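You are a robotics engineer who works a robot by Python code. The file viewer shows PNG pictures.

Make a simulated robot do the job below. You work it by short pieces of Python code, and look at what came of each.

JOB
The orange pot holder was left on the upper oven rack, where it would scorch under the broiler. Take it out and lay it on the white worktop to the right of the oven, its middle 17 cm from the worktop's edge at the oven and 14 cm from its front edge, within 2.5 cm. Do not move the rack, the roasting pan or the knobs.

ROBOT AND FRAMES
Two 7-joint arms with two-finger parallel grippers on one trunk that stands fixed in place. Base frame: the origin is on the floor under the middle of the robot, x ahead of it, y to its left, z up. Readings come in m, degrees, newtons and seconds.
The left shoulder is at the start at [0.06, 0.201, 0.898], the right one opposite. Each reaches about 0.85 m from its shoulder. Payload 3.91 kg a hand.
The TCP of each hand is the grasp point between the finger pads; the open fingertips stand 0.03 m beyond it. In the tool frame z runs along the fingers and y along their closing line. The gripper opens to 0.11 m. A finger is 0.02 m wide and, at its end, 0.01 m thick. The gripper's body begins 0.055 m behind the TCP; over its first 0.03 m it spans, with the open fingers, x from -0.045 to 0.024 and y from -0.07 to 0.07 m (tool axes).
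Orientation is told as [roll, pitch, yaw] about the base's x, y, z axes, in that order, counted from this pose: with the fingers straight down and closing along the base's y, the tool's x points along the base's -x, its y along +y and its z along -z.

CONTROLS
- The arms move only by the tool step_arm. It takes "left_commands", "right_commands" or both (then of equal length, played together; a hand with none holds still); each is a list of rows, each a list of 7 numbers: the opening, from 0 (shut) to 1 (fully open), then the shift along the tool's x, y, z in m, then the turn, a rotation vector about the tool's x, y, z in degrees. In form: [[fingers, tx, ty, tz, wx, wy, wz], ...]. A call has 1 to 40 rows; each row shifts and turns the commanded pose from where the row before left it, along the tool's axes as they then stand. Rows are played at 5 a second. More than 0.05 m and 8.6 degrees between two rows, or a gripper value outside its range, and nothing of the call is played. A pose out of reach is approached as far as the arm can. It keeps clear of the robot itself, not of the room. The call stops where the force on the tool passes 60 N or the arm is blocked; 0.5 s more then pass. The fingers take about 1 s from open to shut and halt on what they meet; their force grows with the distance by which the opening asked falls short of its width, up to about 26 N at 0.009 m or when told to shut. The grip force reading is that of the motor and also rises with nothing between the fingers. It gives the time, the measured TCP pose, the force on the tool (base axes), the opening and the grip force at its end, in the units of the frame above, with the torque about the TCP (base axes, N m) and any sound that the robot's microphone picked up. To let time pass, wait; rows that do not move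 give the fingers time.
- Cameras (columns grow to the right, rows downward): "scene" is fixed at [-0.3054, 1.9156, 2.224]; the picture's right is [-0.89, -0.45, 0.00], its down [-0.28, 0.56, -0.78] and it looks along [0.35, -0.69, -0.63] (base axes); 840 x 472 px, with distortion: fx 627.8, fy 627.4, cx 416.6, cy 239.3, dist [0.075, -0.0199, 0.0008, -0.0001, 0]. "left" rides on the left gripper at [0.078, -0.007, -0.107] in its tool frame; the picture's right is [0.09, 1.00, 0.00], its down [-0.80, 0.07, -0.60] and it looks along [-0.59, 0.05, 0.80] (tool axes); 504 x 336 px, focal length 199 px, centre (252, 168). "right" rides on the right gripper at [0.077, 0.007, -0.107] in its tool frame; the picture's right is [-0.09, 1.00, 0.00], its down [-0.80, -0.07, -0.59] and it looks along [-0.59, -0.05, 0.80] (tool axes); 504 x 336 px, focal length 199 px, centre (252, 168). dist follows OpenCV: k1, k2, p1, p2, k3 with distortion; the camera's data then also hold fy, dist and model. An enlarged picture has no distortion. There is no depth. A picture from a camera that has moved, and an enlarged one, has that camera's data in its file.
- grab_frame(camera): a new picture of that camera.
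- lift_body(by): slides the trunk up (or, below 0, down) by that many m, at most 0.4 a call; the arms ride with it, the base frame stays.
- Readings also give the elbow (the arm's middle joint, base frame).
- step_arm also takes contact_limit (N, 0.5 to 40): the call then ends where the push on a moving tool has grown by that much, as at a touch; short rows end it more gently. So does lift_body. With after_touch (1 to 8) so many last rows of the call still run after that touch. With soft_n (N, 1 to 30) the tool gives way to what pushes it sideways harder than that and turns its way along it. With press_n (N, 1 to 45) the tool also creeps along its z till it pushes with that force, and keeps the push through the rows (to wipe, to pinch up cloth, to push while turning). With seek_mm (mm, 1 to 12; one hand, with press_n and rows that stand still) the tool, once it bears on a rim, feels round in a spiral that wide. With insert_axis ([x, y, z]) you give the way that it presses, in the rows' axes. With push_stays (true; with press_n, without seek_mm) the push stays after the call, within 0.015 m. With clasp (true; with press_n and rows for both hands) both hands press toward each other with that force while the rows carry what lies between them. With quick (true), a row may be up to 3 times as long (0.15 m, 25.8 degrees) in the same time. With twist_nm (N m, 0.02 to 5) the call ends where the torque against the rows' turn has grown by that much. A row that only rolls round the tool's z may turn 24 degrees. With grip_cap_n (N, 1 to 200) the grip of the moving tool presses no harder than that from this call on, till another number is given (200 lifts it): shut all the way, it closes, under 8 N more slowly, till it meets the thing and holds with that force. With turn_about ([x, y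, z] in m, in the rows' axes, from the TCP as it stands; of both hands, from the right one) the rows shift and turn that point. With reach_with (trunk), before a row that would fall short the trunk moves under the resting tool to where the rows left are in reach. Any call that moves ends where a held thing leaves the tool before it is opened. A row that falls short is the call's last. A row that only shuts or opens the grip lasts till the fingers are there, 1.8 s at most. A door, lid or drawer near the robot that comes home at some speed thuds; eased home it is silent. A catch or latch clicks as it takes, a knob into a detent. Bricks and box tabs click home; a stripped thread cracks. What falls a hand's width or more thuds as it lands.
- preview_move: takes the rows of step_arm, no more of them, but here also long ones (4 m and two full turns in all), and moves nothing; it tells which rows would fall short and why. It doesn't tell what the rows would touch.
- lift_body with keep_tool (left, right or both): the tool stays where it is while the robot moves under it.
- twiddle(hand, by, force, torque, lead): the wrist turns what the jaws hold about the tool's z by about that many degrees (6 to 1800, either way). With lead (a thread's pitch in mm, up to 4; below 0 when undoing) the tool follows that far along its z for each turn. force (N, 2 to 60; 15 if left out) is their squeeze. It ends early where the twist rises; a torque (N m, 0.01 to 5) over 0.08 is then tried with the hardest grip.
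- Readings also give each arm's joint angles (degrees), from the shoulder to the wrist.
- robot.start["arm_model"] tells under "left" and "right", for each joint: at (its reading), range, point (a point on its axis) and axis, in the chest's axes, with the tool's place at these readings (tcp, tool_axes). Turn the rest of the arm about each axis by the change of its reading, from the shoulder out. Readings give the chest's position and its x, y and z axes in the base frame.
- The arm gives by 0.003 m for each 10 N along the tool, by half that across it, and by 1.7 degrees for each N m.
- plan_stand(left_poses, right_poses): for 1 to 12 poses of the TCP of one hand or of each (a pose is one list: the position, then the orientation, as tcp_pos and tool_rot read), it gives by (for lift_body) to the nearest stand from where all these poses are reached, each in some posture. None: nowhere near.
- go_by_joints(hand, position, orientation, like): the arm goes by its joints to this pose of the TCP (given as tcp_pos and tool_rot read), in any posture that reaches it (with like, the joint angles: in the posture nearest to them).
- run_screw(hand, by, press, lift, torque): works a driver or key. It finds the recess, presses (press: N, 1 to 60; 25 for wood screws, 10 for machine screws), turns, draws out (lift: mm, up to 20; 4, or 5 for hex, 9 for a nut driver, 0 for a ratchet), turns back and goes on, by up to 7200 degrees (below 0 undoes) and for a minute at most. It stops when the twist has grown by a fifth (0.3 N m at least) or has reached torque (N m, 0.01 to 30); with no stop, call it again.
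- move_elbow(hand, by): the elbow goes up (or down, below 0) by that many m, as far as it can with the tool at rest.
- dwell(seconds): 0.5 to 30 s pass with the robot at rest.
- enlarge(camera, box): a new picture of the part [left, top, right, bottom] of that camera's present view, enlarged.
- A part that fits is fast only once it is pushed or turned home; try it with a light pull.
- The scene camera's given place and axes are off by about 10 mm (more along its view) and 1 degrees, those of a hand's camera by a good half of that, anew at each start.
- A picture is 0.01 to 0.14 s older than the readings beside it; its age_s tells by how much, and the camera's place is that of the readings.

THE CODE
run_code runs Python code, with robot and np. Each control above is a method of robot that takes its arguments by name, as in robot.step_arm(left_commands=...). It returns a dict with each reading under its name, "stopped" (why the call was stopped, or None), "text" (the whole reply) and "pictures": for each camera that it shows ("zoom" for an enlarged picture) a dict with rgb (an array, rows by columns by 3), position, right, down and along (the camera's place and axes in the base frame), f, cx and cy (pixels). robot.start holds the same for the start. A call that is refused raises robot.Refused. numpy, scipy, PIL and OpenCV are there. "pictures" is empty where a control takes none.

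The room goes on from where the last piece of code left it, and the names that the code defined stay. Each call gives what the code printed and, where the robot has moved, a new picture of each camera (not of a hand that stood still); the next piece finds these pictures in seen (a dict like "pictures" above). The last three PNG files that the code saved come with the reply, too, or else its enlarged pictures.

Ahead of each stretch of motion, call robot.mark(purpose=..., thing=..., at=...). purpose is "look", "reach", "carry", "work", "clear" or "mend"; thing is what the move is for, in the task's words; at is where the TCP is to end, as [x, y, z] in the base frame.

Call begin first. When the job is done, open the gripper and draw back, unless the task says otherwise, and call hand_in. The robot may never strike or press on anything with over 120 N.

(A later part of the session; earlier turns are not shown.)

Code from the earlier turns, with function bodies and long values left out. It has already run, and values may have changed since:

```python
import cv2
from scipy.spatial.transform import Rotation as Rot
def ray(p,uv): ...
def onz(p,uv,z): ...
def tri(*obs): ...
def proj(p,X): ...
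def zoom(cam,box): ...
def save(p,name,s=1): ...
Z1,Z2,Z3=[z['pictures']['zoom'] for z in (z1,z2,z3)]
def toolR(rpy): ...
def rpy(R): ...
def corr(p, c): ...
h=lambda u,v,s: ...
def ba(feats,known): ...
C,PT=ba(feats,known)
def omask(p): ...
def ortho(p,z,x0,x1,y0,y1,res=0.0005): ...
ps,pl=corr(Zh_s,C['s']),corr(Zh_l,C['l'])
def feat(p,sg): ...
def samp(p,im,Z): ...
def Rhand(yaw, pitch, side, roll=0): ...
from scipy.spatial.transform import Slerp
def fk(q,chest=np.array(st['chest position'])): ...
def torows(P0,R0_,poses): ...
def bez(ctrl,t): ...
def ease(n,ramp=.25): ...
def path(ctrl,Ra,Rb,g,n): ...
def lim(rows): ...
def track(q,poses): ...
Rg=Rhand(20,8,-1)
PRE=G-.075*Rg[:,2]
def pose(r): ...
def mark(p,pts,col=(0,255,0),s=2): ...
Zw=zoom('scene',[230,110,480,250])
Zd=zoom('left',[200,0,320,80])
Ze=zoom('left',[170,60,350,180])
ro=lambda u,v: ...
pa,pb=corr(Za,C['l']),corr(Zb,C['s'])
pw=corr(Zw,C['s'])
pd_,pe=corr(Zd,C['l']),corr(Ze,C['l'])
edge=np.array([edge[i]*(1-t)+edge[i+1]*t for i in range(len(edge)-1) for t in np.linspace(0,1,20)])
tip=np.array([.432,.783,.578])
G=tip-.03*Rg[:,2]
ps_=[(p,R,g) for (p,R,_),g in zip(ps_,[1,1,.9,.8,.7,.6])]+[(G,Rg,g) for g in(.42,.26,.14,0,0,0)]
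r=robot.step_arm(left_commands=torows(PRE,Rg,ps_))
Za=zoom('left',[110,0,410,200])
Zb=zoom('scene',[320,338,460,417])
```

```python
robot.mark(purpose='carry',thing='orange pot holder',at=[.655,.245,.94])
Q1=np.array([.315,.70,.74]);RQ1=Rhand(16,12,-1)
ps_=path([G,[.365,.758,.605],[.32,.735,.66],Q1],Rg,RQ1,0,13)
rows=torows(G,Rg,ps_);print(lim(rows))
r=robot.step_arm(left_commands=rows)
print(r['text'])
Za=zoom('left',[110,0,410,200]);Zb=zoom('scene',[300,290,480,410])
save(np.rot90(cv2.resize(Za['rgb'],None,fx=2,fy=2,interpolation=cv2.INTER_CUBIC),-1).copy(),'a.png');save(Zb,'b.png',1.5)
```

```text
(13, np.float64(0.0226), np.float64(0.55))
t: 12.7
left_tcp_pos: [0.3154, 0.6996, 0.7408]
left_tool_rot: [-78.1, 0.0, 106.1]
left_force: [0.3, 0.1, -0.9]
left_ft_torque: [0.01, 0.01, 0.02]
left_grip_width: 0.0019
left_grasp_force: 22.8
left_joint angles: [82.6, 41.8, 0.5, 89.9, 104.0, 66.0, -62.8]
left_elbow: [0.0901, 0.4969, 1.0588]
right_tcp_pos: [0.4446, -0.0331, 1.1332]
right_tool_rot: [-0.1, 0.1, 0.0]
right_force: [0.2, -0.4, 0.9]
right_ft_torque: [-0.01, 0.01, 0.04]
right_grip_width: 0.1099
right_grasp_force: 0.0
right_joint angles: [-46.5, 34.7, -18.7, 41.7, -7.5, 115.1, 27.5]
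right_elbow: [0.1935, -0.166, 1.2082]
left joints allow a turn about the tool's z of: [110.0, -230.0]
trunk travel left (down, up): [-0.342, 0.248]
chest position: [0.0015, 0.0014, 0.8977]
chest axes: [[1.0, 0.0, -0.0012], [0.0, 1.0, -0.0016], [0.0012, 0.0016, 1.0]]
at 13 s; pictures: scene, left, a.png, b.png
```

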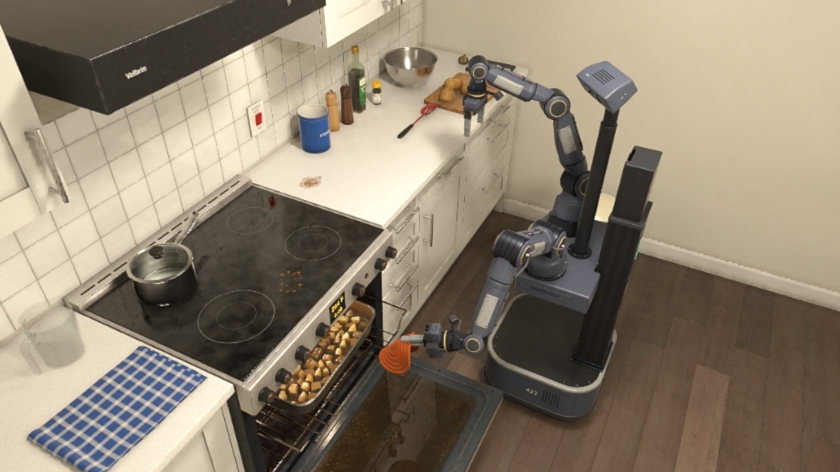

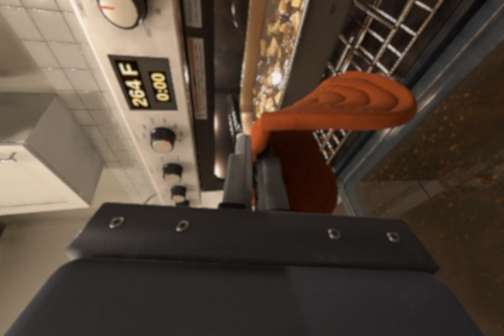

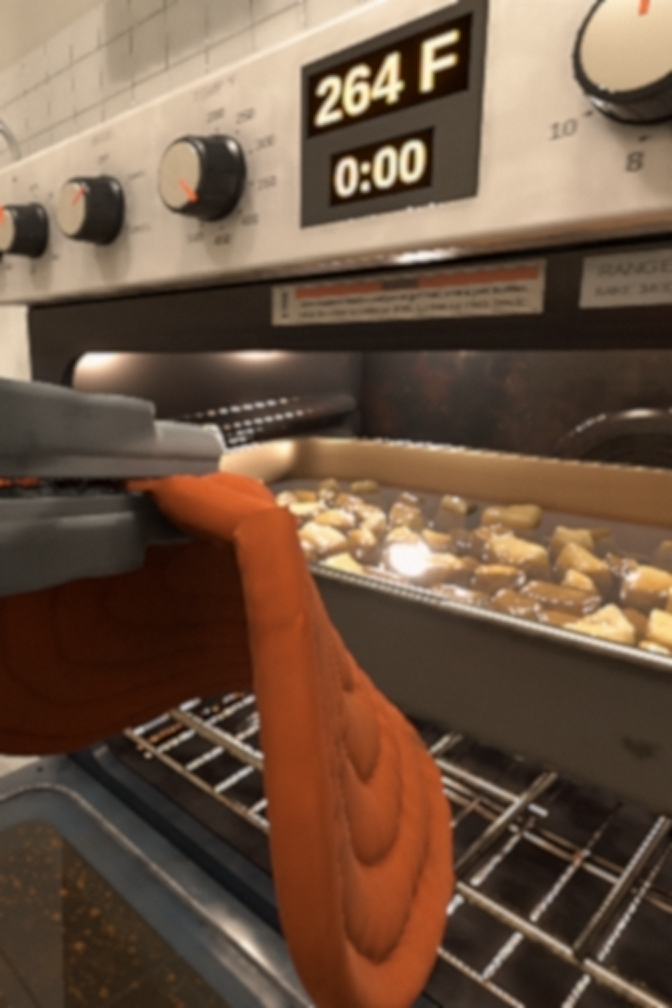

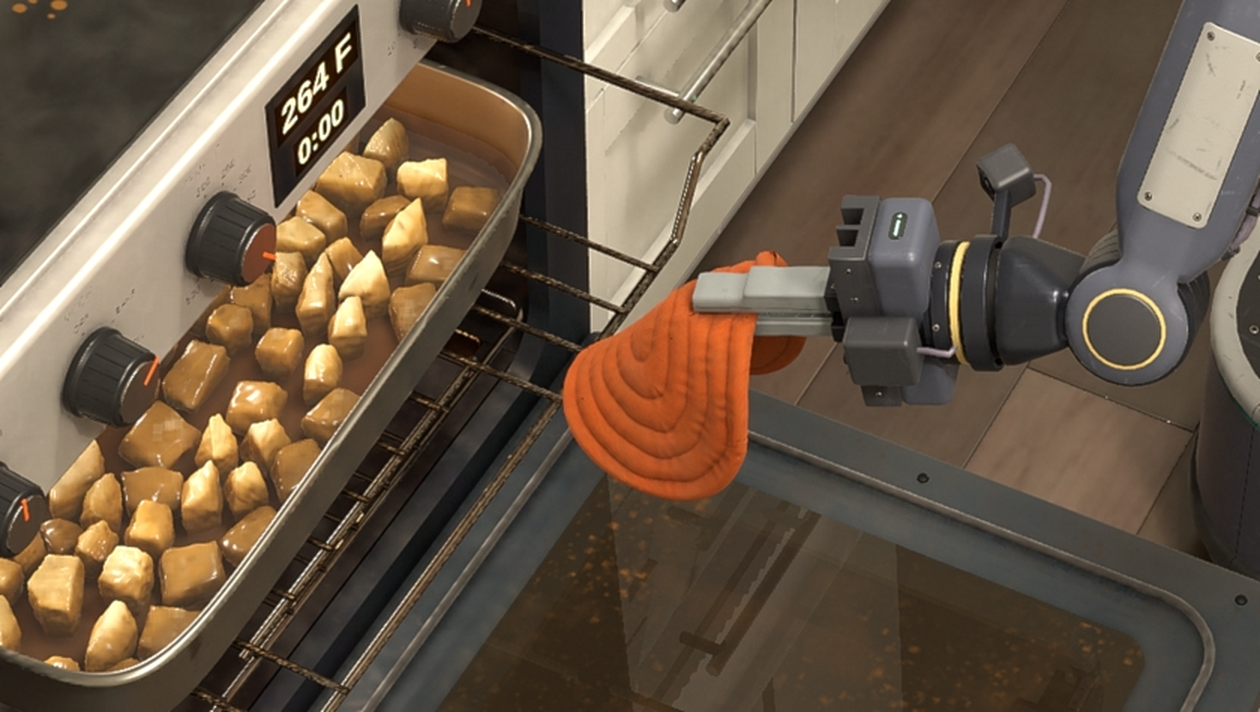

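```python
q_now=r['left_joint angles']
for dz in(0,.1,.18):
  for yaw in(0,-8):
    Rp=Rhand(yaw,55,-1);Re=Rhand(yaw,48,-1);o=np.array([0,0,dz])
    H=np.array([.785,.24,1.04])-.03*Rp[:,2];E=np.array([.68,.245,.925])-.03*Re[:,2]
    poses=path([Q1,np.array([.33,.58,1.14])-o,np.array([.55,.27,1.13])-o,H-o],RQ1,Rp,0,24)+path([H-o,E-o],Rp,Re,0,6)
    print(dz,yaw)
    for t,p in list(zip(track(q_now,poses),poses))[2::3]: print(p[0]+o,t[0].round(0),round(t[1],1))
```

```text
0 0
[0.3193 0.6786 0.8021] [ 81.  31.  -0.  97. 101.  62. -57.] 0.0
[0.3436 0.6158 0.9237] [ 74.   7.   2. 105.  89.  51. -39.] 0.0
[0.3946 0.5281 1.0214] [ 69. -10.  15. 105.  64.  38.  -3.] 0.1
[0.4653 0.4363 1.0768] [ 82. -16.  46.  97.  36.  35.  37.] 0.1
[0.551 0.351 1.098] [116. -25.  85.  82.  31.  45.  56.] 0.0
[0.6468 0.2831 1.0931] [129. -44.  90.  68.  46.  53.  61.] 23.2
[0.732  0.2474 1.0748] [129. -54.  90.  67.  52.  45.  64.] 79.2
[0.7678 0.24   1.0646] [129. -57.  90.  67.  54.  41.  65.] 106.3
[0.7139 0.2425 1.0059] [129. -58.  90.  75.  61.  43.  57.] 61.3
[0.6599 0.245  0.9473] [129. -59.  90.  85.  72.  43.  43.] 24.7
0 -8
[0.3193 0.6786 0.8021] [ 81.  31.  -0.  96. 100.  63. -57.] 0.0
[0.3436 0.6159 0.9237] [ 75.   7.   1. 105.  88.  52. -38.] 0.0
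[0.3946 0.5282 1.0214] [ 69.  -9.  13. 104.  64.  41.  -5.] 0.0
[0.4654 0.4365 1.0768] [ 76. -13.  41.  96.  35.  37.  34.] 0.1
[0.551  0.3516 1.098 ] [117. -20.  91.  81.  27.  45.  54.] 0.1
[0.6469 0.2844 1.0931] [129. -42.  90.  69.  49.  53.  52.] 28.2
[0.7322 0.2494 1.0748] [129. -52.  90.  68.  56.  45.  55.] 84.2
[0.768  0.2424 1.0646] [129. -56.  90.  68.  58.  42.  55.] 111.4
[0.714  0.2451 1.0059] [129. -56.  90.  76.  65.  44.  46.] 68.2
[0.6601 0.2478 0.9473] [129. -57.  90.  86.  76.  45.  32.] 34.1
0.1 0
[0.3193 0.6786 0.8866] [ 81.  33.  -0.  96. 102.  63. -59.] 0.0
[0.3436 0.6158 0.9774] [ 75.  13.   1. 107.  95.  52. -48.] 0.0
[0.3946 0.5281 1.0497] [ 66.  -4.  10. 113.  81.  34. -26.] 0.0
[0.4653 0.4363 1.0893] [ 70.  -8.  38. 110.  42.  19.  24.] 0.2
[0.551  0.351  1.1021] [ 56.   9.  55.  97. -45.  31. 110.] 0.1
[0.6468 0.2831 1.0938] [ 28.  31.  47.  75. -61.  51. 119.] 0.0
[0.732  0.2474 1.0748] [ 12.  50.  45.  46. -63.  64. 108.] 0.0
[0.7678 0.24   1.0646] [  4.  60.  44.  24. -63.  71.  98.] 0.0
[0.7139 0.2425 1.0059] [ 19.  48.  43.  63. -66.  51. 118.] 0.0
[0.6599 0.245  0.9473] [ 25.  41.  37.  86. -78.  35. 137.] 0.0
0.1 -8
[0.3193 0.6786 0.8866] [ 81.  33.  -0.  96. 101.  63. -59.] 0.0
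[0.3436 0.6159 0.9774] [ 75.  13.   1. 107.  93.  53. -48.] 0.0
[0.3946 0.5282 1.0497] [ 66.  -3.   9. 112.  78.  37. -26.] 0.0
[0.4654 0.4365 1.0893] [ 65.  -6.  32. 108.  44.  23.  18.] 0.1
[0.551  0.3516 1.1021] [ 47.   8.  42.  96. -29.  28.  91.] 0.1
[0.6469 0.2844 1.0938] [ 23.  28.  36.  74. -46.  45. 104.] 0.0
[0.7322 0.2494 1.0748] [ 11.  48.  35.  44. -48.  60.  95.] 0.0
[0.768  0.2424 1.0646] [  4.  59.  35.  21. -48.  70.  85.] 0.0
[0.714  0.2451 1.0059] [ 17.  45.  33.  62. -49.  46. 101.] 0.0
[0.6601 0.2478 0.9473] [ 20.  38.  26.  85. -57.  26. 114.] 0.0
0.18 0
[0.3193 0.6786 0.9541] [ 81.  35.  -0.  96. 102.  63. -61.] 0.0
[0.3436 0.6158 1.0204] [ 75.  18.   1. 108.  99.  53. -56.] 0.0
[0.3946 0.5281 1.0724] [ 65.   3.   8. 117.  95.  34. -45.] 0.0
[0.4653 0.4363 1.0993] [ 53.   0.  20. 117.  79.  10. -19.] 0.2
[0.551  0.351  1.1053] [-25.  14. -43. 105.   9.  10.  65.] 0.1
[0.6468 0.2831 1.0943] [-26.  33. -41.  84.  13.  24.  73.] 0.0
[0.732  0.2474 1.0748] [-18.  51. -38.  57.  16.  40.  78.] 0.0
[0.7678 0.24   1.0646] [-13.  59. -37.  40.  17.  50.  80.] 0.0
[0.7139 0.2425 1.0059] [-17.  51. -34.  69.  18.  26.  73.] 0.0
[0.6599 0.245  0.9473] [-12.  46. -24.  89.  18.   5.  67.] 0.0
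0.18 -8
[0.3193 0.6786 0.9541] [ 81.  35.  -0.  95. 102.  63. -61.] 0.0
[0.3436 0.6159 1.0204] [ 75.  18.   1. 107.  97.  54. -55.] 0.0
[0.3946 0.5282 1.0724] [ 65.   4.   7. 116.  92.  37. -44.] 0.0
[0.4654 0.4365 1.0993] [ 53.   1.  19. 115.  73.  15. -17.] 0.1
[0.551  0.3516 1.1053] [ -3.  11. -19. 105.   3.  12.  63.] 0.2
[0.6469 0.2844 1.0943] [-12.  29. -23.  84.   1.  24.  74.] 0.0
[0.7322 0.2494 1.0748] [ -9.  47. -20.  56.   3.  41.  75.] 0.0
[0.768  0.2424 1.0646] [ -6.  57. -18.  38.   4.  51.  75.] 0.0
[0.714  0.2451 1.0059] [ -6.  47. -17.  68.   5.  27.  71.] 0.0
[0.6601 0.2478 0.9473] [ -0.  44. -10.  88.   4.   7.  66.] 0.0
at 13 s; pictures: none, as the robot has not moved
```

```python
def path2(ctrl,Rf,g,n):
    return [(bez(ctrl,t),Rf(t),g) for t in ease(n)]
for dz in(0,.1):
  for yaw,lead in((-8,2),(-8,3),(-15,2)):
    Rp=Rhand(yaw,55,-1);Re=Rhand(yaw,50,-1);o=np.array([0,0,dz])
    H=np.array([.775,.235,1.035])-.03*Rp[:,2];E=np.array([.68,.245,.925])-.03*Re[:,2]
    Rf=lambda t:Rhand(16+(yaw-16)*(1-(1-t)**lead),12+43*(1-(1-t)**lead),-1)
    poses=path2([Q1,np.array([.33,.58,1.14])-o,np.array([.55,.27,1.13])-o,H-o],Rf,0,24)+path([H-o,E-o],Rp,Re,0,6)
    rows=torows(Q1,RQ1,poses)
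    print(dz,yaw,lead,lim(rows),robot.preview_move(left_commands=rows)['text'])
    for t,p in list(zip(track(q_now,poses),poses))[2::3]: print(p[0]+o,t[0].round(0),round(t[1],1))
```

```text
0 -8 2 (30, np.float64(0.0522), np.float64(4.31)) left hand would fall short: row 22, 23, 24, 25 (row 22: joint 4 at its end (1 is at the shoulder); short by 0.011 m and 0.0 degrees; another posture of the arm reaches the last pose; with reach_with the robot looks for a place from which the rows are in reach)
[0.3193 0.6786 0.8021] [ 80.  30.  -1.  95.  97.  62. -54.] 0.0
[0.3435 0.6158 0.9236] [ 72.   7.  -1. 100.  75.  53. -26.] 0.0
[0.3942 0.528  1.0212] [65. -6. 11. 96. 43. 49. 12.] 0.0
[0.4641 0.4359 1.0762] [60. -5. 32. 86. 13. 51. 49.] 0.0
[0.5482 0.3502 1.0966] [ 38.  11.  41.  71. -22.  61.  82.] 0.0
[0.6415 0.2817 1.0905] [ 14.  31.  37.  49. -40.  72.  91.] 0.0
[0.7237 0.2452 1.0705] [ -3.  54.  32.  12. -46.  83.  82.] 0.2
[0.758  0.2374 1.0596] [ -6.  60.  32.   2. -47.  81.  79.] 13.3
[0.7094 0.2425 1.0038] [ 10.  42.  33.  48. -44.  61.  94.] 0.1
[0.6609 0.2477 0.948 ] [ 19.  33.  32.  74. -45.  43. 102.] 0.0
0 -8 3 (30, np.float64(0.0522), np.float64(5.43)) left hand would fall short: row 22, 23, 24, 25 (row 22: joint 4 at its end (1 is at the shoulder); short by 0.011 m and 0.0 degrees; another posture of the arm reaches the last pose; with reach_with the robot looks for a place from which the rows are in reach)
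[0.3193 0.6786 0.8021] [ 79.  30.  -2.  94.  94.  61. -51.] 0.0
[0.3435 0.6158 0.9236] [ 69.   8.  -3.  96.  65.  53. -19.] 0.0
[0.3942 0.528  1.0212] [60. -4.  9. 90. 33. 54. 20.] 0.0
[0.4641 0.4359 1.0762] [50. -2. 26. 80.  6. 59. 53.] 0.0
[0.5482 0.3502 1.0966] [ 30.  12.  33.  67. -20.  66.  79.] 0.0
[0.6415 0.2817 1.0905] [ 10.  31.  29.  47. -35.  73.  88.] 0.0
[0.7237 0.2452 1.0705] [ -4.  54.  26.  11. -40.  83.  82.] 0.2
[0.758  0.2374 1.0596] [ -6.  60.  25.   2. -41.  81.  79.] 13.3
[0.7094 0.2425 1.0038] [  7.  41.  26.  48. -38.  60.  93.] 0.1
[0.6609 0.2477 0.948 ] [ 14.  32.  25.  74. -39.  41.  99.] 0.0
0 -15 2 (30, np.float64(0.0522), np.float64(4.64)) left hand would fall short: row 22, 23, 24, 25 (row 22: joint 4 at its end (1 is at the shoulder); short by 0.019 m and 0.0 degrees; another posture of the arm reaches the last pose; with reach_with the robot looks for a place from which the rows are in reach)
[0.3193 0.6786 0.8021] [ 80.  30.  -1.  95.  96.  62. -54.] 0.0
[0.3435 0.6158 0.9236] [ 72.   8.  -2.  98.  73.  55. -26.] 0.0
[0.3942 0.5281 1.0212] [63. -5.  9. 93. 44. 53.  9.] 0.0
[0.4642 0.4362 1.0762] [56. -4. 27. 84. 16. 55. 43.] 0.0
[0.5483 0.3508 1.0966] [ 35.  11.  35.  69. -15.  62.  72.] 0.0
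[0.6417 0.2828 1.0905] [ 13.  31.  32.  47. -31.  72.  81.] 0.0
[0.7241 0.2469 1.0705] [ -4.  57.  27.   3. -38.  87.  72.] 0.9
[0.7584 0.2395 1.0596] [ -4.  60.  27.   2. -38.  81.  72.] 16.0
[0.7099 0.2447 1.0038] [ 10.  42.  29.  46. -34.  61.  83.] 0.1
[0.6614 0.25   0.948 ] [ 19.  33.  29.  73. -33.  43.  87.] 0.0
0.1 -8 2 (30, np.float64(0.0434), np.float64(4.31)) every row is in reach
[0.3193 0.6786 0.8866] [ 80.  32.  -1.  95.  98.  62. -56.] 0.0
[0.3435 0.6158 0.9774] [ 72.  13.  -2. 102.  81.  52. -36.] 0.0
[0.3942 0.528  1.0495] [ 62.  -2.   7. 104.  53.  41.  -3.] 0.0
[0.4641 0.4359 1.0887] [54. -3. 24. 99. 18. 37. 40.] 0.1
[0.5482 0.3502 1.1006] [ 35.  10.  29.  88. -17.  43.  78.] 0.0
[0.6415 0.2817 1.0911] [ 16.  28.  25.  69. -33.  52.  92.] 0.0
[0.7237 0.2452 1.0706] [  6.  46.  23.  45. -36.  60.  91.] 0.0
[0.758  0.2374 1.0596] [  3.  55.  23.  30. -37.  64.  87.] 0.0
[0.7094 0.2425 1.0038] [ 11.  43.  21.  63. -38.  43.  96.] 0.0
[0.6609 0.2477 0.948 ] [ 13.  37.  16.  83. -43.  26. 104.] 0.0
0.1 -8 3 (30, np.float64(0.0434), np.float64(5.43)) every row is in reach
[0.3193 0.6786 0.8866] [ 79.  32.  -2.  94.  95.  61. -54.] 0.0
[0.3435 0.6158 0.9774] [ 69.  12.  -4.  99.  71.  52. -28.] 0.0
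[0.3942 0.528  1.0495] [57. -0.  4. 99. 40. 45.  8.] 0.0
[0.4641 0.4359 1.0887] [46. -0. 18. 94. 10. 44. 45.] 0.0
[0.5482 0.3502 1.1006] [ 28.  11.  23.  84. -15.  48.  75.] 0.0
[0.6415 0.2817 1.0911] [ 12.  28.  20.  67. -28.  53.  89.] 0.0
[0.7237 0.2452 1.0706] [  4.  45.  18.  45. -32.  59.  89.] 0.0
[0.758  0.2374 1.0596] [  2.  54.  18.  30. -32.  64.  86.] 0.0
[0.7094 0.2425 1.0038] [  8.  42.  16.  63. -34.  42.  94.] 0.0
[0.6609 0.2477 0.948 ] [ 10.  36.  11.  83. -37.  24. 100.] 0.0
0.1 -15 2 (30, np.float64(0.0434), np.float64(4.64)) every row is in reach
[0.3193 0.6786 0.8866] [ 80.  32.  -1.  94.  97.  62. -56.] 0.0
[0.3435 0.6158 0.9774] [ 72.  13.  -2. 101.  78.  54. -35.] 0.0
[0.3942 0.5281 1.0495] [ 61.  -0.   5. 102.  52.  46.  -5.] 0.0
[0.4642 0.4362 1.0887] [51. -1. 19. 97. 22. 41. 32.] 0.0
[0.5483 0.3508 1.1006] [33. 10. 25. 86. -9. 45. 66.] 0.0
[0.6417 0.2828 1.0911] [ 15.  28.  21.  67. -23.  52.  79.] 0.0
[0.7241 0.2469 1.0706] [  6.  46.  19.  43. -27.  60.  79.] 0.0
[0.7584 0.2395 1.0596] [  3.  55.  19.  27. -28.  66.  76.] 0.0
[0.7099 0.2447 1.0038] [ 11.  43.  18.  61. -28.  44.  82.] 0.0
[0.6614 0.25   0.948 ] [ 15.  37.  16.  81. -29.  26.  84.] 0.0
at 16 s; pictures: scene
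```

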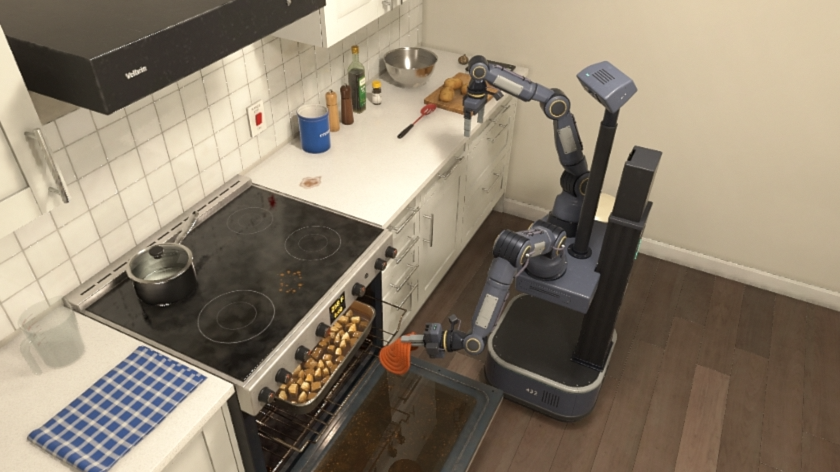

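```python
r=robot.lift_body(by=.11)
P2,R2=pose(r);print(P2,r['left_tool_rot'],r['stopped'],r['left_grip_width'])
assert r['stopped'] is None
Rp=Rhand(-8,55,-1);H=np.array([.788,.232,1.04])-.03*Rp[:,2]
lead=2.5
Rf=lambda t:Rhand(16-24*(1-(1-t)**lead),12+43*(1-(1-t)**lead),-1)
poses=path2([P2,[.33,.58,1.15],[.55,.27,1.14],H],Rf,0,27)
rows=torows(P2,R2,poses);pv=robot.preview_move(left_commands=rows)['text'];print(lim(rows),pv)
if 'every row' in pv:
    r=robot.step_arm(left_commands=rows);print(r['text'],H)
    Za=zoom('left',[140,0,470,220]);Zb=zoom('scene',[280,110,460,230])
    save(np.rot90(cv2.resize(Za['rgb'],None,fx=2,fy=2,interpolation=cv2.INTER_CUBIC),-1).copy(),'a.png');save(Zb,'b.png',1.5)
```

```text
[0.3158 0.7007 0.8498] [-78.1, 0.0, 106.1] None 0.0019
(27, np.float64(0.0384), np.float64(4.29)) every row is in reach
t: 23.6
left_tcp_pos: [0.7687, 0.2331, 1.0658]
left_tool_rot: [-35.1, -0.2, 82.0]
left_force: [1.0, -0.2, -0.7]
left_ft_torque: [-0.05, 0.01, -0.04]
left_grip_width: 0.0019
left_grasp_force: 22.4
left_joint angles: [1.3, 57.5, 21.2, 25.0, -36.0, 65.9, 85.7]
left_elbow: [0.3447, 0.2705, 1.1772]
right_tcp_pos: [0.4457, -0.0334, 1.2433]
right_tool_rot: [-0.1, 0.1, 0.0]
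right_force: [0.1, 0.5, -0.1]
right_ft_torque: [0.0, -0.05, -0.01]
right_grip_width: 0.1099
right_grasp_force: 0.0
right_joint angles: [-46.8, 34.5, -18.7, 41.8, -7.6, 115.2, 27.7]
right_elbow: [0.193, -0.1644, 1.3174]
left joints allow a turn about the tool's z of: [260.0, -90.0]
trunk travel left (down, up): [-0.452, 0.138]
chest position: [0.0021, 0.0014, 1.0067]
chest axes: [[1.0, 0.0, -0.0025], [0.0, 1.0, -0.0006], [0.0025, 0.0006, 1.0]] [0.771  0.2344 1.0646]
at 24 s; pictures: scene, right, left, a.png, b.png
```

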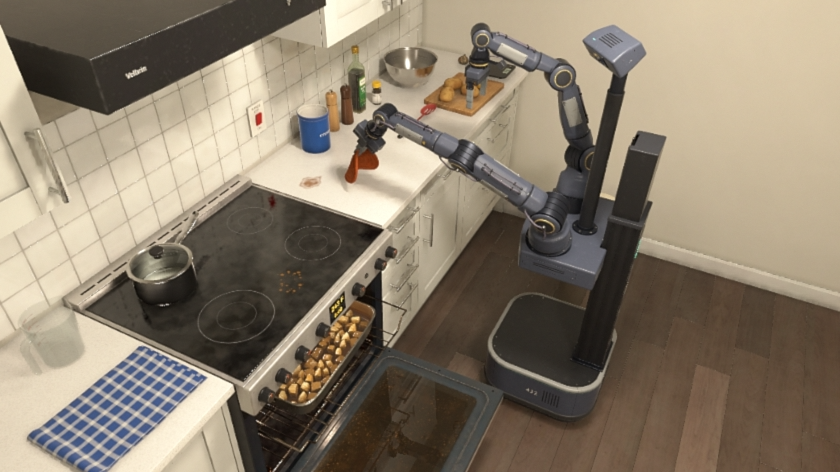

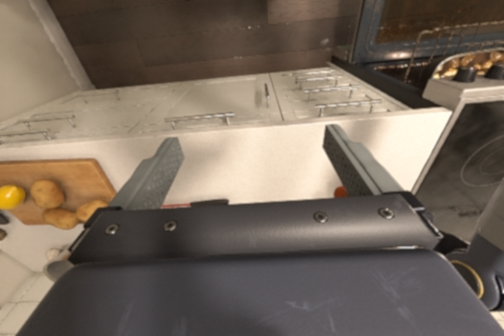

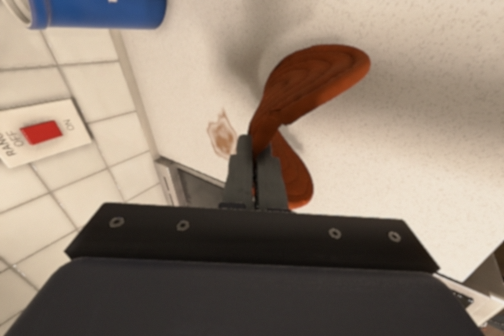

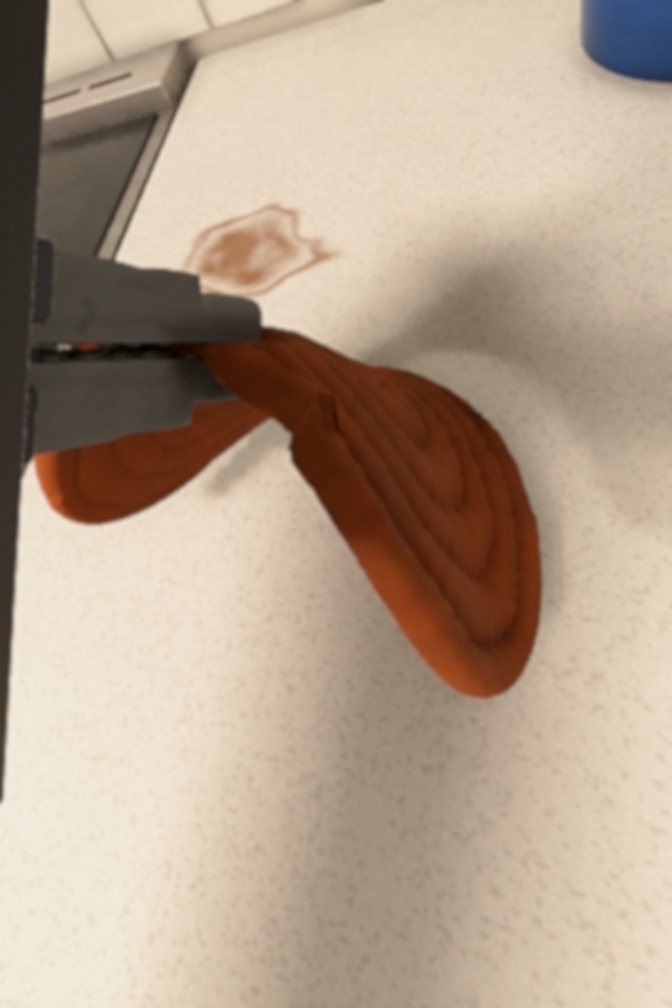

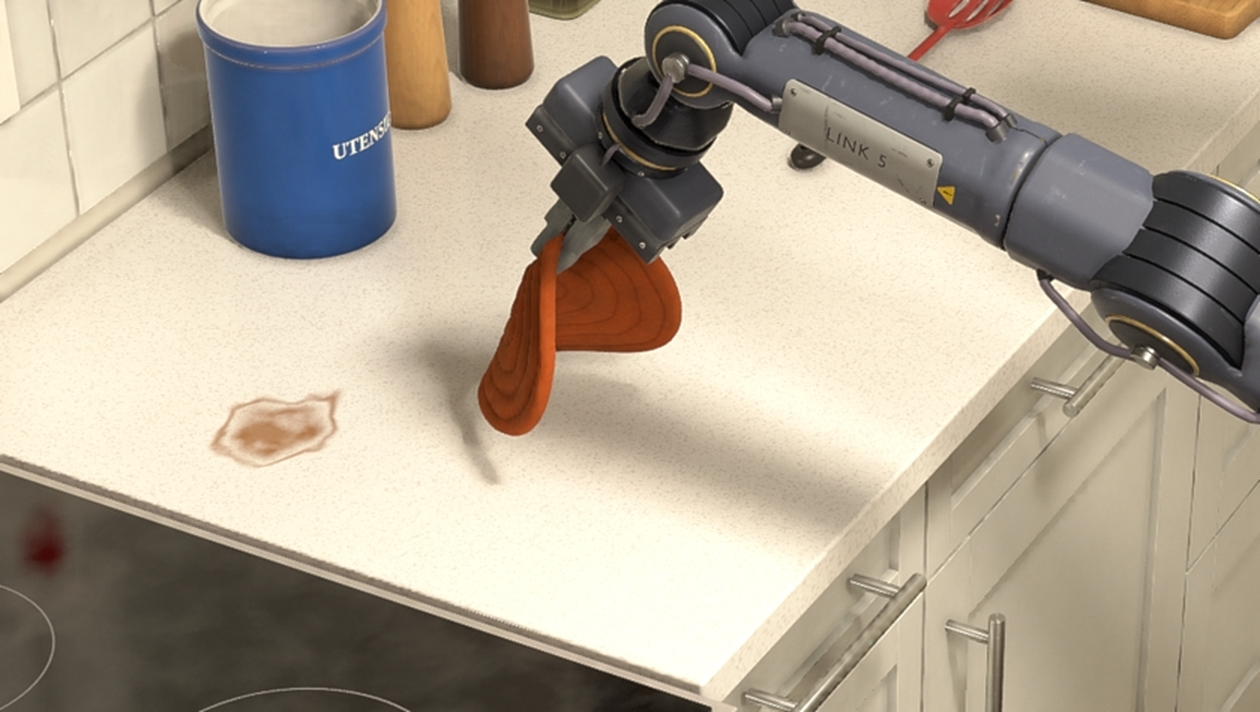

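```python
P3,R3=pose(r)
pa,pb=corr(Za,C['l']),corr(Zb,C['s'])
print('stain',tri((pa,ro(338,254)),(pb,h(339,393,1.5))),tri((pa,ro(248,252)),(pb,h(277,430,1.5))))
print('backcorner',tri((pa,ro(197,59)),(pw,h(62,340,1.5))),onz(pa,ro(197,59),.905),onz(pa,ro(120,255),.905))
print('right lobe',tri((pa,ro(490,693)),(pb,h(680,315,1.5))),'left lobe',tri((pa,ro(70,515)),(pb,h(530,425,1.5))))
for uv in[(560,350),(600,349),(640,351),(665,345)]:
    print(uv,min((tri((pb,h(*uv,1.5)),(pa,ro(*e))) for e in[(370,366),(400,370),(430,380),(460,398),(490,425),(510,455),(527,490),(538,540),(540,600),(530,660)]),key=lambda t:t[1][0]))
Zc2=zoom('right',[405,80,495,140]);save(Zc2,'a.png',2)
Zc3=zoom('left',[414,230,504,290]);save(Zc3,'b.png',2)
print(2*proj(corr(Zc2,C['r']),PT['corner']),2*proj(corr(Zc3,C['l']),PT['corner']))
```

```text
stain (array([0.9413, 0.2535, 0.9063]), [0.0006, 0.0006]) (array([0.9509, 0.3089, 0.9067]), [0.0005, 0.0005])
backcorner (array([1.1894, 0.4084, 0.9124]), [0.0006, 0.0006]) [1.2029 0.4156 0.905 ] [0.9655 0.4107 0.905 ]
right lobe (array([0.7316, 0.173 , 0.9836]), [0.0003, 0.0003]) left lobe (array([0.7577, 0.3122, 0.9739]), [0.0018, 0.0018])
(560, 350) (array([0.8222, 0.1767, 0.9338]), [0.0026, 0.0026])
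(600, 349) (array([0.7985, 0.1657, 0.9353]), [0.0023, 0.0023])
(640, 351) (array([0.766 , 0.164 , 0.9413]), [0.001, 0.001])
(665, 345) (array([0.7465, 0.1663, 0.9531]), [0.0003, 0.0003])
[523.924  363.9697] [536.8231 569.325 ]
at 25 s; pictures: a.png, b.png
```

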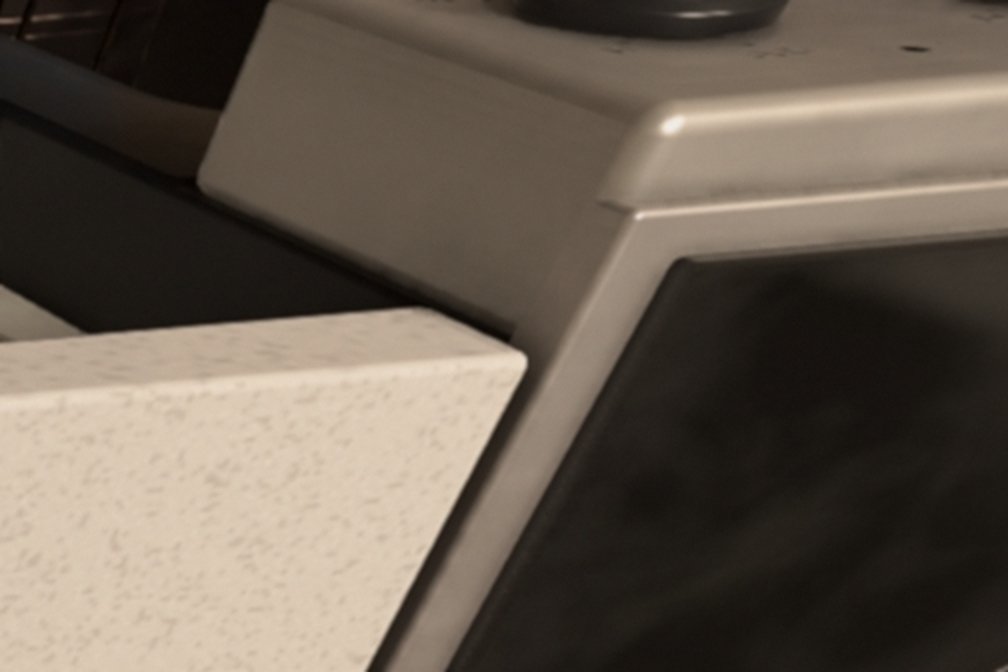

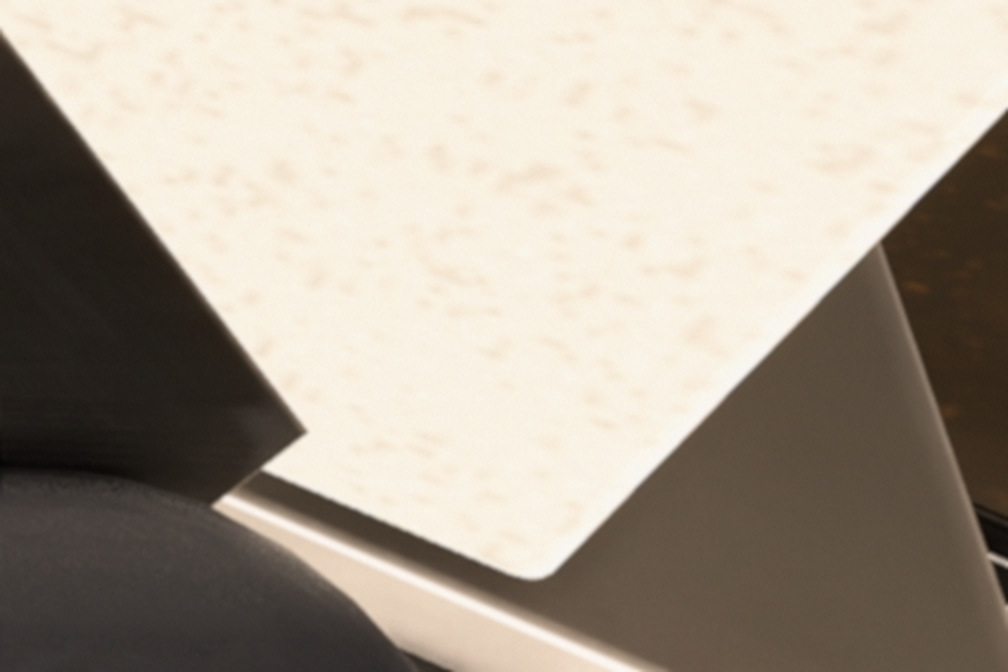

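```python
tipH=H+.03*Rp[:,2]
W=np.array([tipH,[.783,.233,1.008],[.755,.238,.985],[.725,.244,.958],[.692,.250,.929]])
s_=np.r_[0,np.cumsum(np.linalg.norm(np.diff(W,axis=0),axis=1))];s_/=s_[-1]
from scipy.interpolate import PchipInterpolator
sp=PchipInterpolator(s_,W)
poses=[]
for t in ease(16,.2):
    R=Rhand(-8,55-12*t,-1);poses.append((sp(t)-.03*R[:,2],R,0))
E,Re,_=poses[-1]
robot.mark(purpose='carry',thing='orange pot holder',at=[float(v) for v in E])
rows=torows(P3,R3,poses);print(lim(rows))
r=robot.step_arm(left_commands=rows);print(r['text'],E)
Za=zoom('left',[140,0,470,220]);Zb=zoom('scene',[300,130,460,230])
save(np.rot90(cv2.resize(Za['rgb'],None,fx=2,fy=2,interpolation=cv2.INTER_CUBIC),-1).copy(),'a.png')
TG=np.array([.720,.244,.913])
save(mark(corr(Zb,C['s']),{'T':TG},s=1.5),'b.png')
```

```text
(16, np.float64(0.0131), np.float64(0.89))
t: 28.9
left_tcp_pos: [0.6709, 0.2529, 0.9497]
left_tool_rot: [-46.8, 0.1, 81.8]
left_force: [0.0, -1.6, 0.0]
left_ft_torque: [-0.03, 0.02, 0.01]
left_grip_width: 0.0019
left_grasp_force: 22.3
left_joint angles: [11.9, 36.7, 10.4, 86.5, -45.5, 13.4, 107.6]
left_elbow: [0.2567, 0.3325, 1.2514]
right_tcp_pos: [0.4458, -0.0332, 1.2432]
right_tool_rot: [-0.1, 0.1, 0.0]
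right_force: [0.3, -0.5, -0.4]
right_ft_torque: [-0.02, -0.02, -0.01]
right_grip_width: 0.1099
right_grasp_force: 0.1
right_joint angles: [-46.7, 34.6, -18.7, 41.7, -7.5, 115.2, 27.7]
right_elbow: [0.1952, -0.1672, 1.3164]
left joints allow a turn about the tool's z of: [300.0, -160.0]
trunk travel left (down, up): [-0.452, 0.138]
chest position: [0.0017, 0.0015, 1.0068]
chest axes: [[1.0, 0.0, -0.0022], [0.0, 1.0, -0.0007], [0.0022, 0.0007, 1.0]] [0.6703 0.2531 0.9495]
at 29 s; pictures: scene, left, a.png, b.png
```

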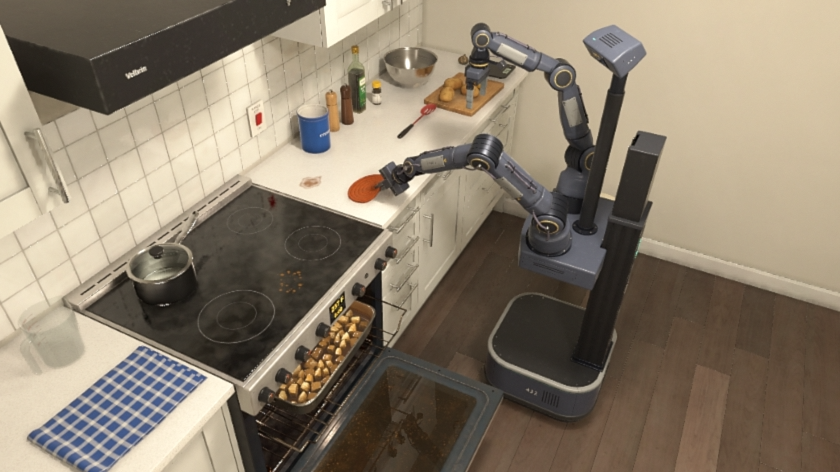

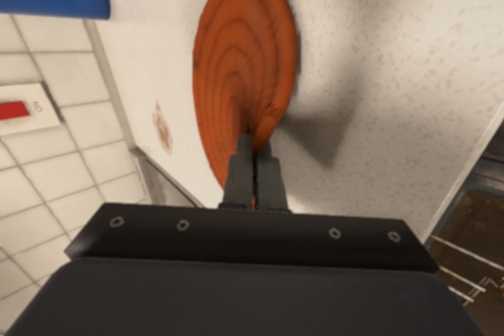

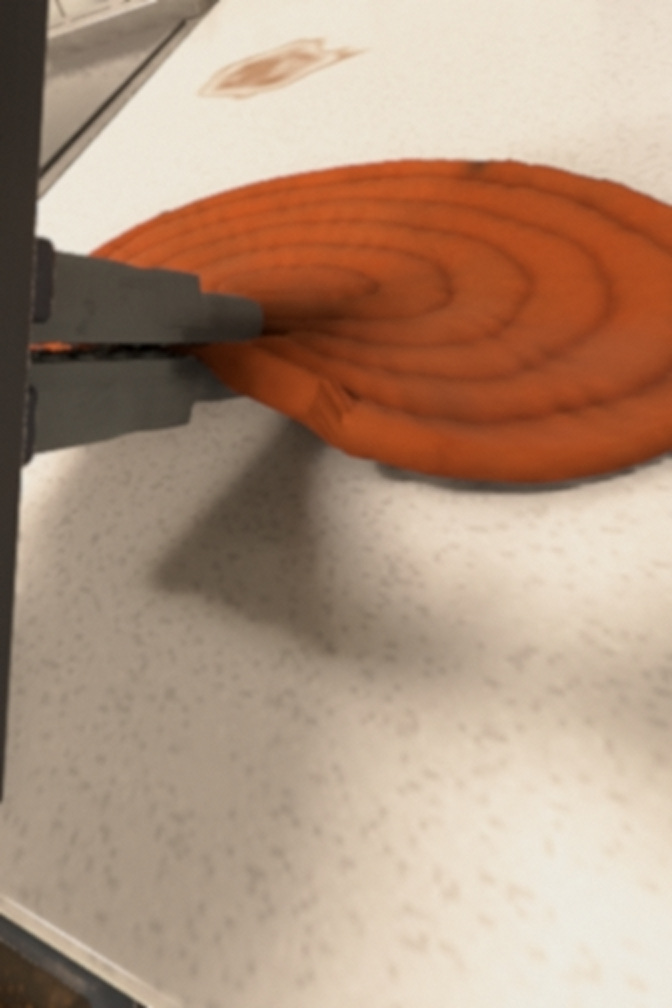

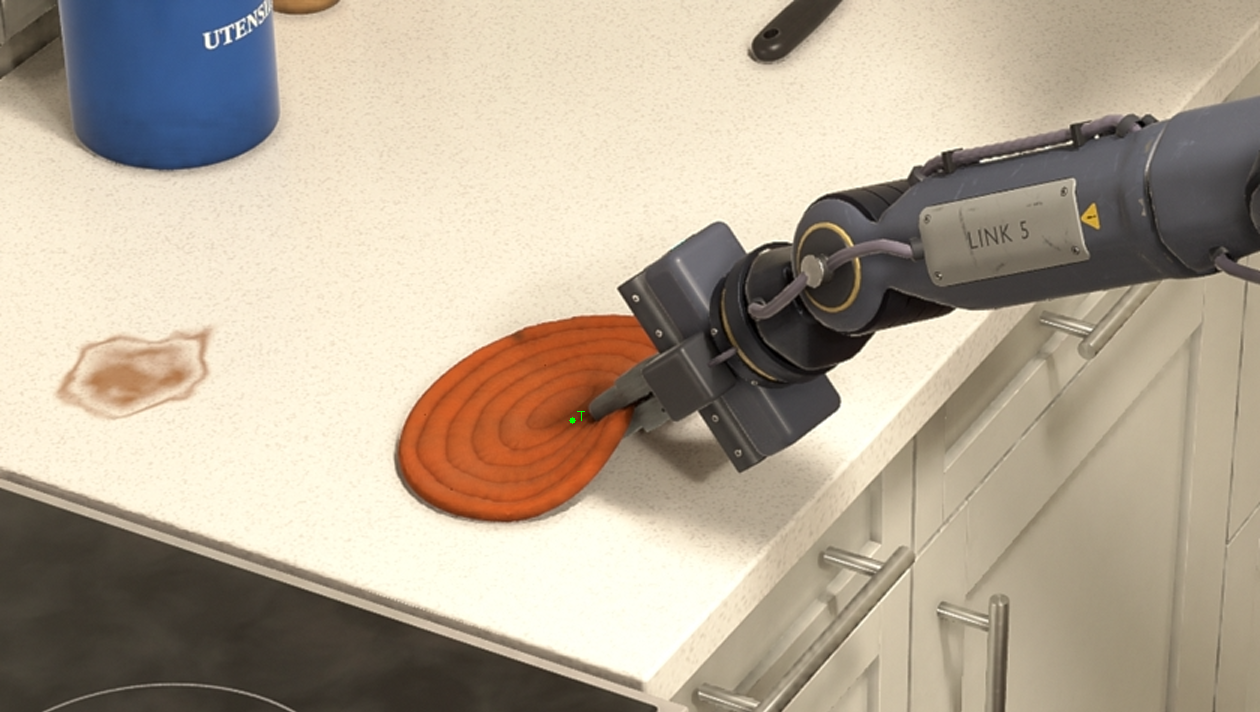

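```python
pa,pb=corr(Za,C['l']),corr(Zb,C['s'])
cen=onz(pb,h(562,410,1.5),.914);print('centre',cen,tri((pa,ro(300,285)),(pb,h(562,410,1.5))))
P4,R4=pose(r)
d=np.array([np.clip(.721-cen[0],-.008,0),np.clip(.244-cen[1],-.004,.004),-.002])
A=P4+d
back=np.array([-np.cos(np.radians(8)),np.sin(np.radians(8)),0]);up=np.array([0,0,1.])
B1=A+back*.045+up*.03;F=A+back*.11+up*.16;RF=Rhand(-8,62,-1)
p1=[(P4+d*.5,R4,0),(A,R4,0)]
p2=[(A,R4,.2),(A,R4,.2)]+[(A+(B1-A)*t,R4,.2) for t in(.1,.28,.5,.74,1)]
sl=Slerp([0,1],Rot.from_matrix([R4,RF]))
for t,g in zip((.13,.28,.45,.62,.78,.9,.97,1),(.2,.3,.45,.6,.8,1,1,1)):
    p2.append((bez([B1,B1+back*.04+up*.035,F],t),sl(t).as_matrix(),g))
pv=robot.preview_move(left_commands=torows(P4,R4,p1+p2))['text'];print(pv)
for t in track(r['left_joint angles'],p1+p2)[::2]: print(t[0].round(0))
assert 'every row' in pv
r=robot.step_arm(left_commands=torows(P4,R4,p1));print(r['left_force'],r['stopped'])
robot.mark(purpose='clear',thing='orange pot holder',at=[float(v) for v in F])
r=robot.step_arm(left_commands=torows(A,R4,p2));print(r['text'])
Zb=zoom('scene',[300,130,460,230])
save(mark(corr(Zb,C['s']),{'T':TG},s=1.5),'b.png')
Z1b=zoom('scene',[250,280,450,440]);save(np.vstack([Z1['rgb'],Z1b['rgb']]),'c.png')
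```

```text
centre [0.7289 0.2397 0.914 ] (array([0.7296, 0.2409, 0.9172]), [0.0026, 0.0026])
every row is in reach
[ 14.  30.  20.  79. -36.  30.  98.]
[ 15.  29.  21.  80. -36.  30.  97.]
[ 15.  28.  21.  80. -36.  30.  97.]
[ 16.  25.  22.  83. -35.  30.  97.]
[ 18.  20.  23.  87. -32.  31.  95.]
[ 18.  18.  25.  83. -29.  42.  93.]
[ 15.  16.  26.  76. -27.  58.  91.]
[ 12.  17.  27.  65. -28.  74.  91.]
[ 10.  18.  27.  59. -29.  80.  90.]
[-0.5, 1.4, -0.4] None
t: 33.5
left_tcp_pos: [0.5512, 0.2724, 1.1074]
left_tool_rot: [-28.1, 0.1, 82.0]
left_force: [0.1, -0.4, 0.0]
left_ft_torque: [-0.03, -0.01, -0.03]
left_grip_width: 0.1101
left_grasp_force: 0.0
left_joint angles: [18.0, 16.0, 27.0, 81.5, -28.4, 59.3, 92.6]
left_elbow: [0.1491, 0.3384, 1.3049]
right_tcp_pos: [0.4458, -0.0332, 1.2432]
right_tool_rot: [-0.1, 0.1, 0.0]
right_force: [-0.1, 0.4, 0.5]
right_ft_torque: [0.0, 0.01, 0.0]
right_grip_width: 0.1099
right_grasp_force: 0.1
right_joint angles: [-46.7, 34.6, -18.7, 41.9, -7.5, 115.1, 27.7]
right_elbow: [0.1952, -0.1672, 1.3164]
left joints allow a turn about the tool's z of: [280.0, -80.0]
trunk travel left (down, up): [-0.452, 0.138]
chest position: [0.0021, 0.0013, 1.0085]
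chest axes: [[1.0, 0.0, -0.0018], [0.0, 1.0, -0.0008], [0.0018, 0.0008, 1.0]]
at 34 s; pictures: scene, left, b.png, c.png
```

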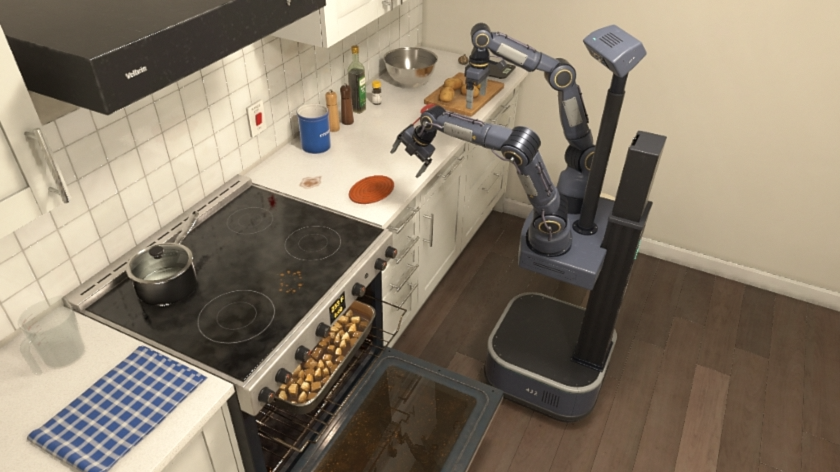

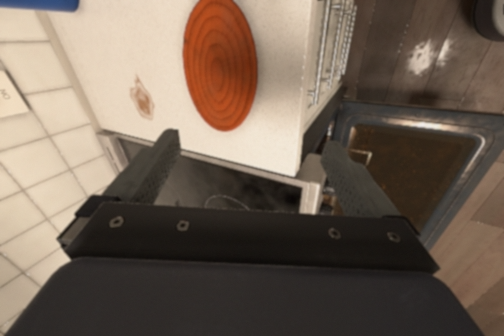

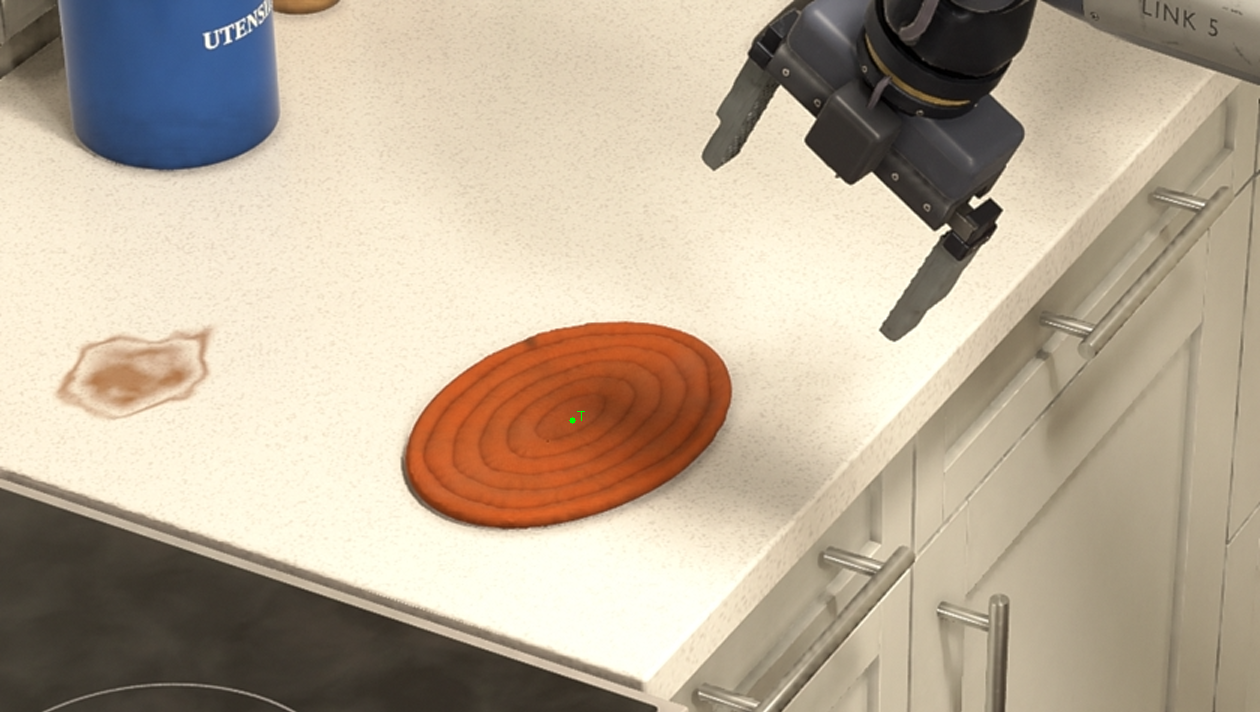

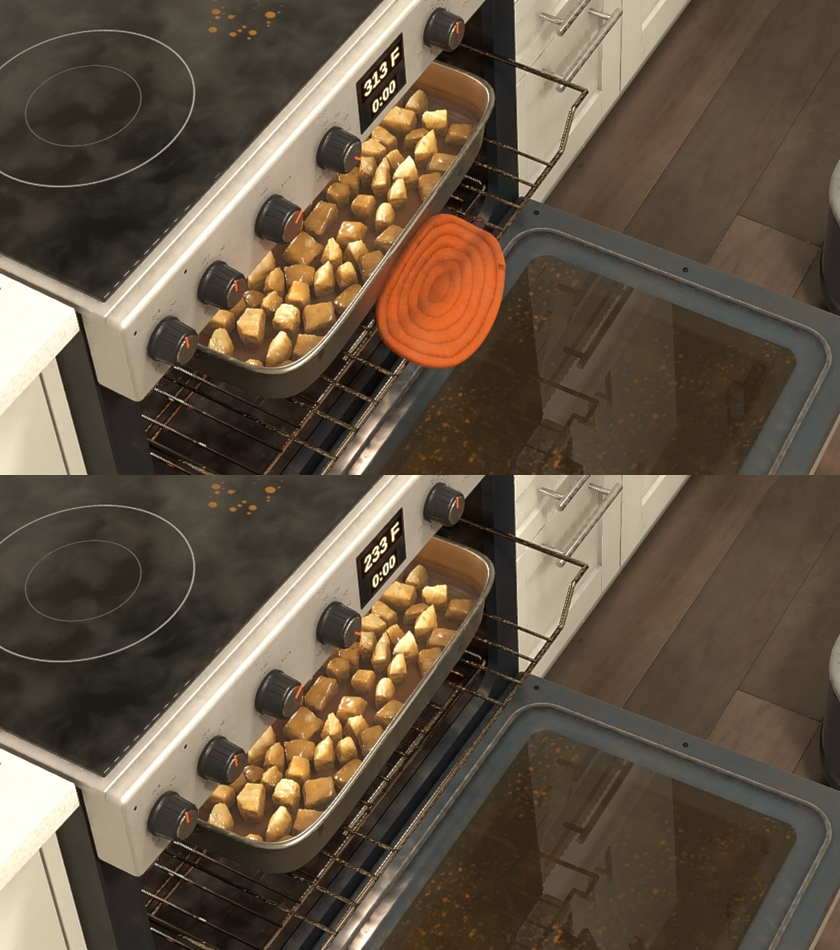

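```python
Za=zoom('left',[90,0,390,200])
for n,p in(('scene',corr(Zb,C['s'])),('left',corr(Za,C['l']))):
    hsv=cv2.cvtColor(p['rgb'],cv2.COLOR_RGB2HSV);m=((hsv[...,0]<=13)&(hsv[...,1]>165)&(hsv[...,2]>60)).astype(np.uint8)
    c=max(cv2.findContours(m,cv2.RETR_EXTERNAL,cv2.CHAIN_APPROX_NONE)[0],key=cv2.contourArea)[:,0];c=c[c[:,1]>1]
    e=cv2.fitEllipse(np.array([onz(p,uv,.911)[:2]*1000 for uv in c],np.float32))
    print(n,'from front',round(e[0][0]-580,1),'from oven edge',round(414-e[0][1],1),'size',np.round(e[1]))
```

```text
scene from front 142.8 from oven edge 171.1 size [147. 206.]
left from front 141.1 from oven edge 167.9 size [143. 200.]
at 34 s; pictures: 071_zoom.png
```

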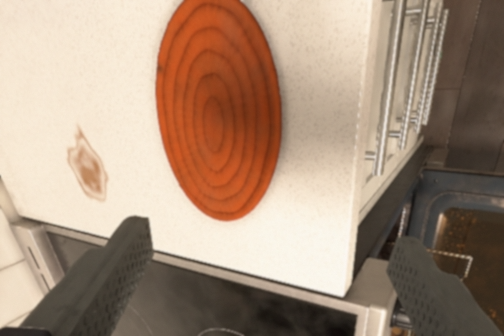

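Request:
hand_in()

```text
Handed in.
```

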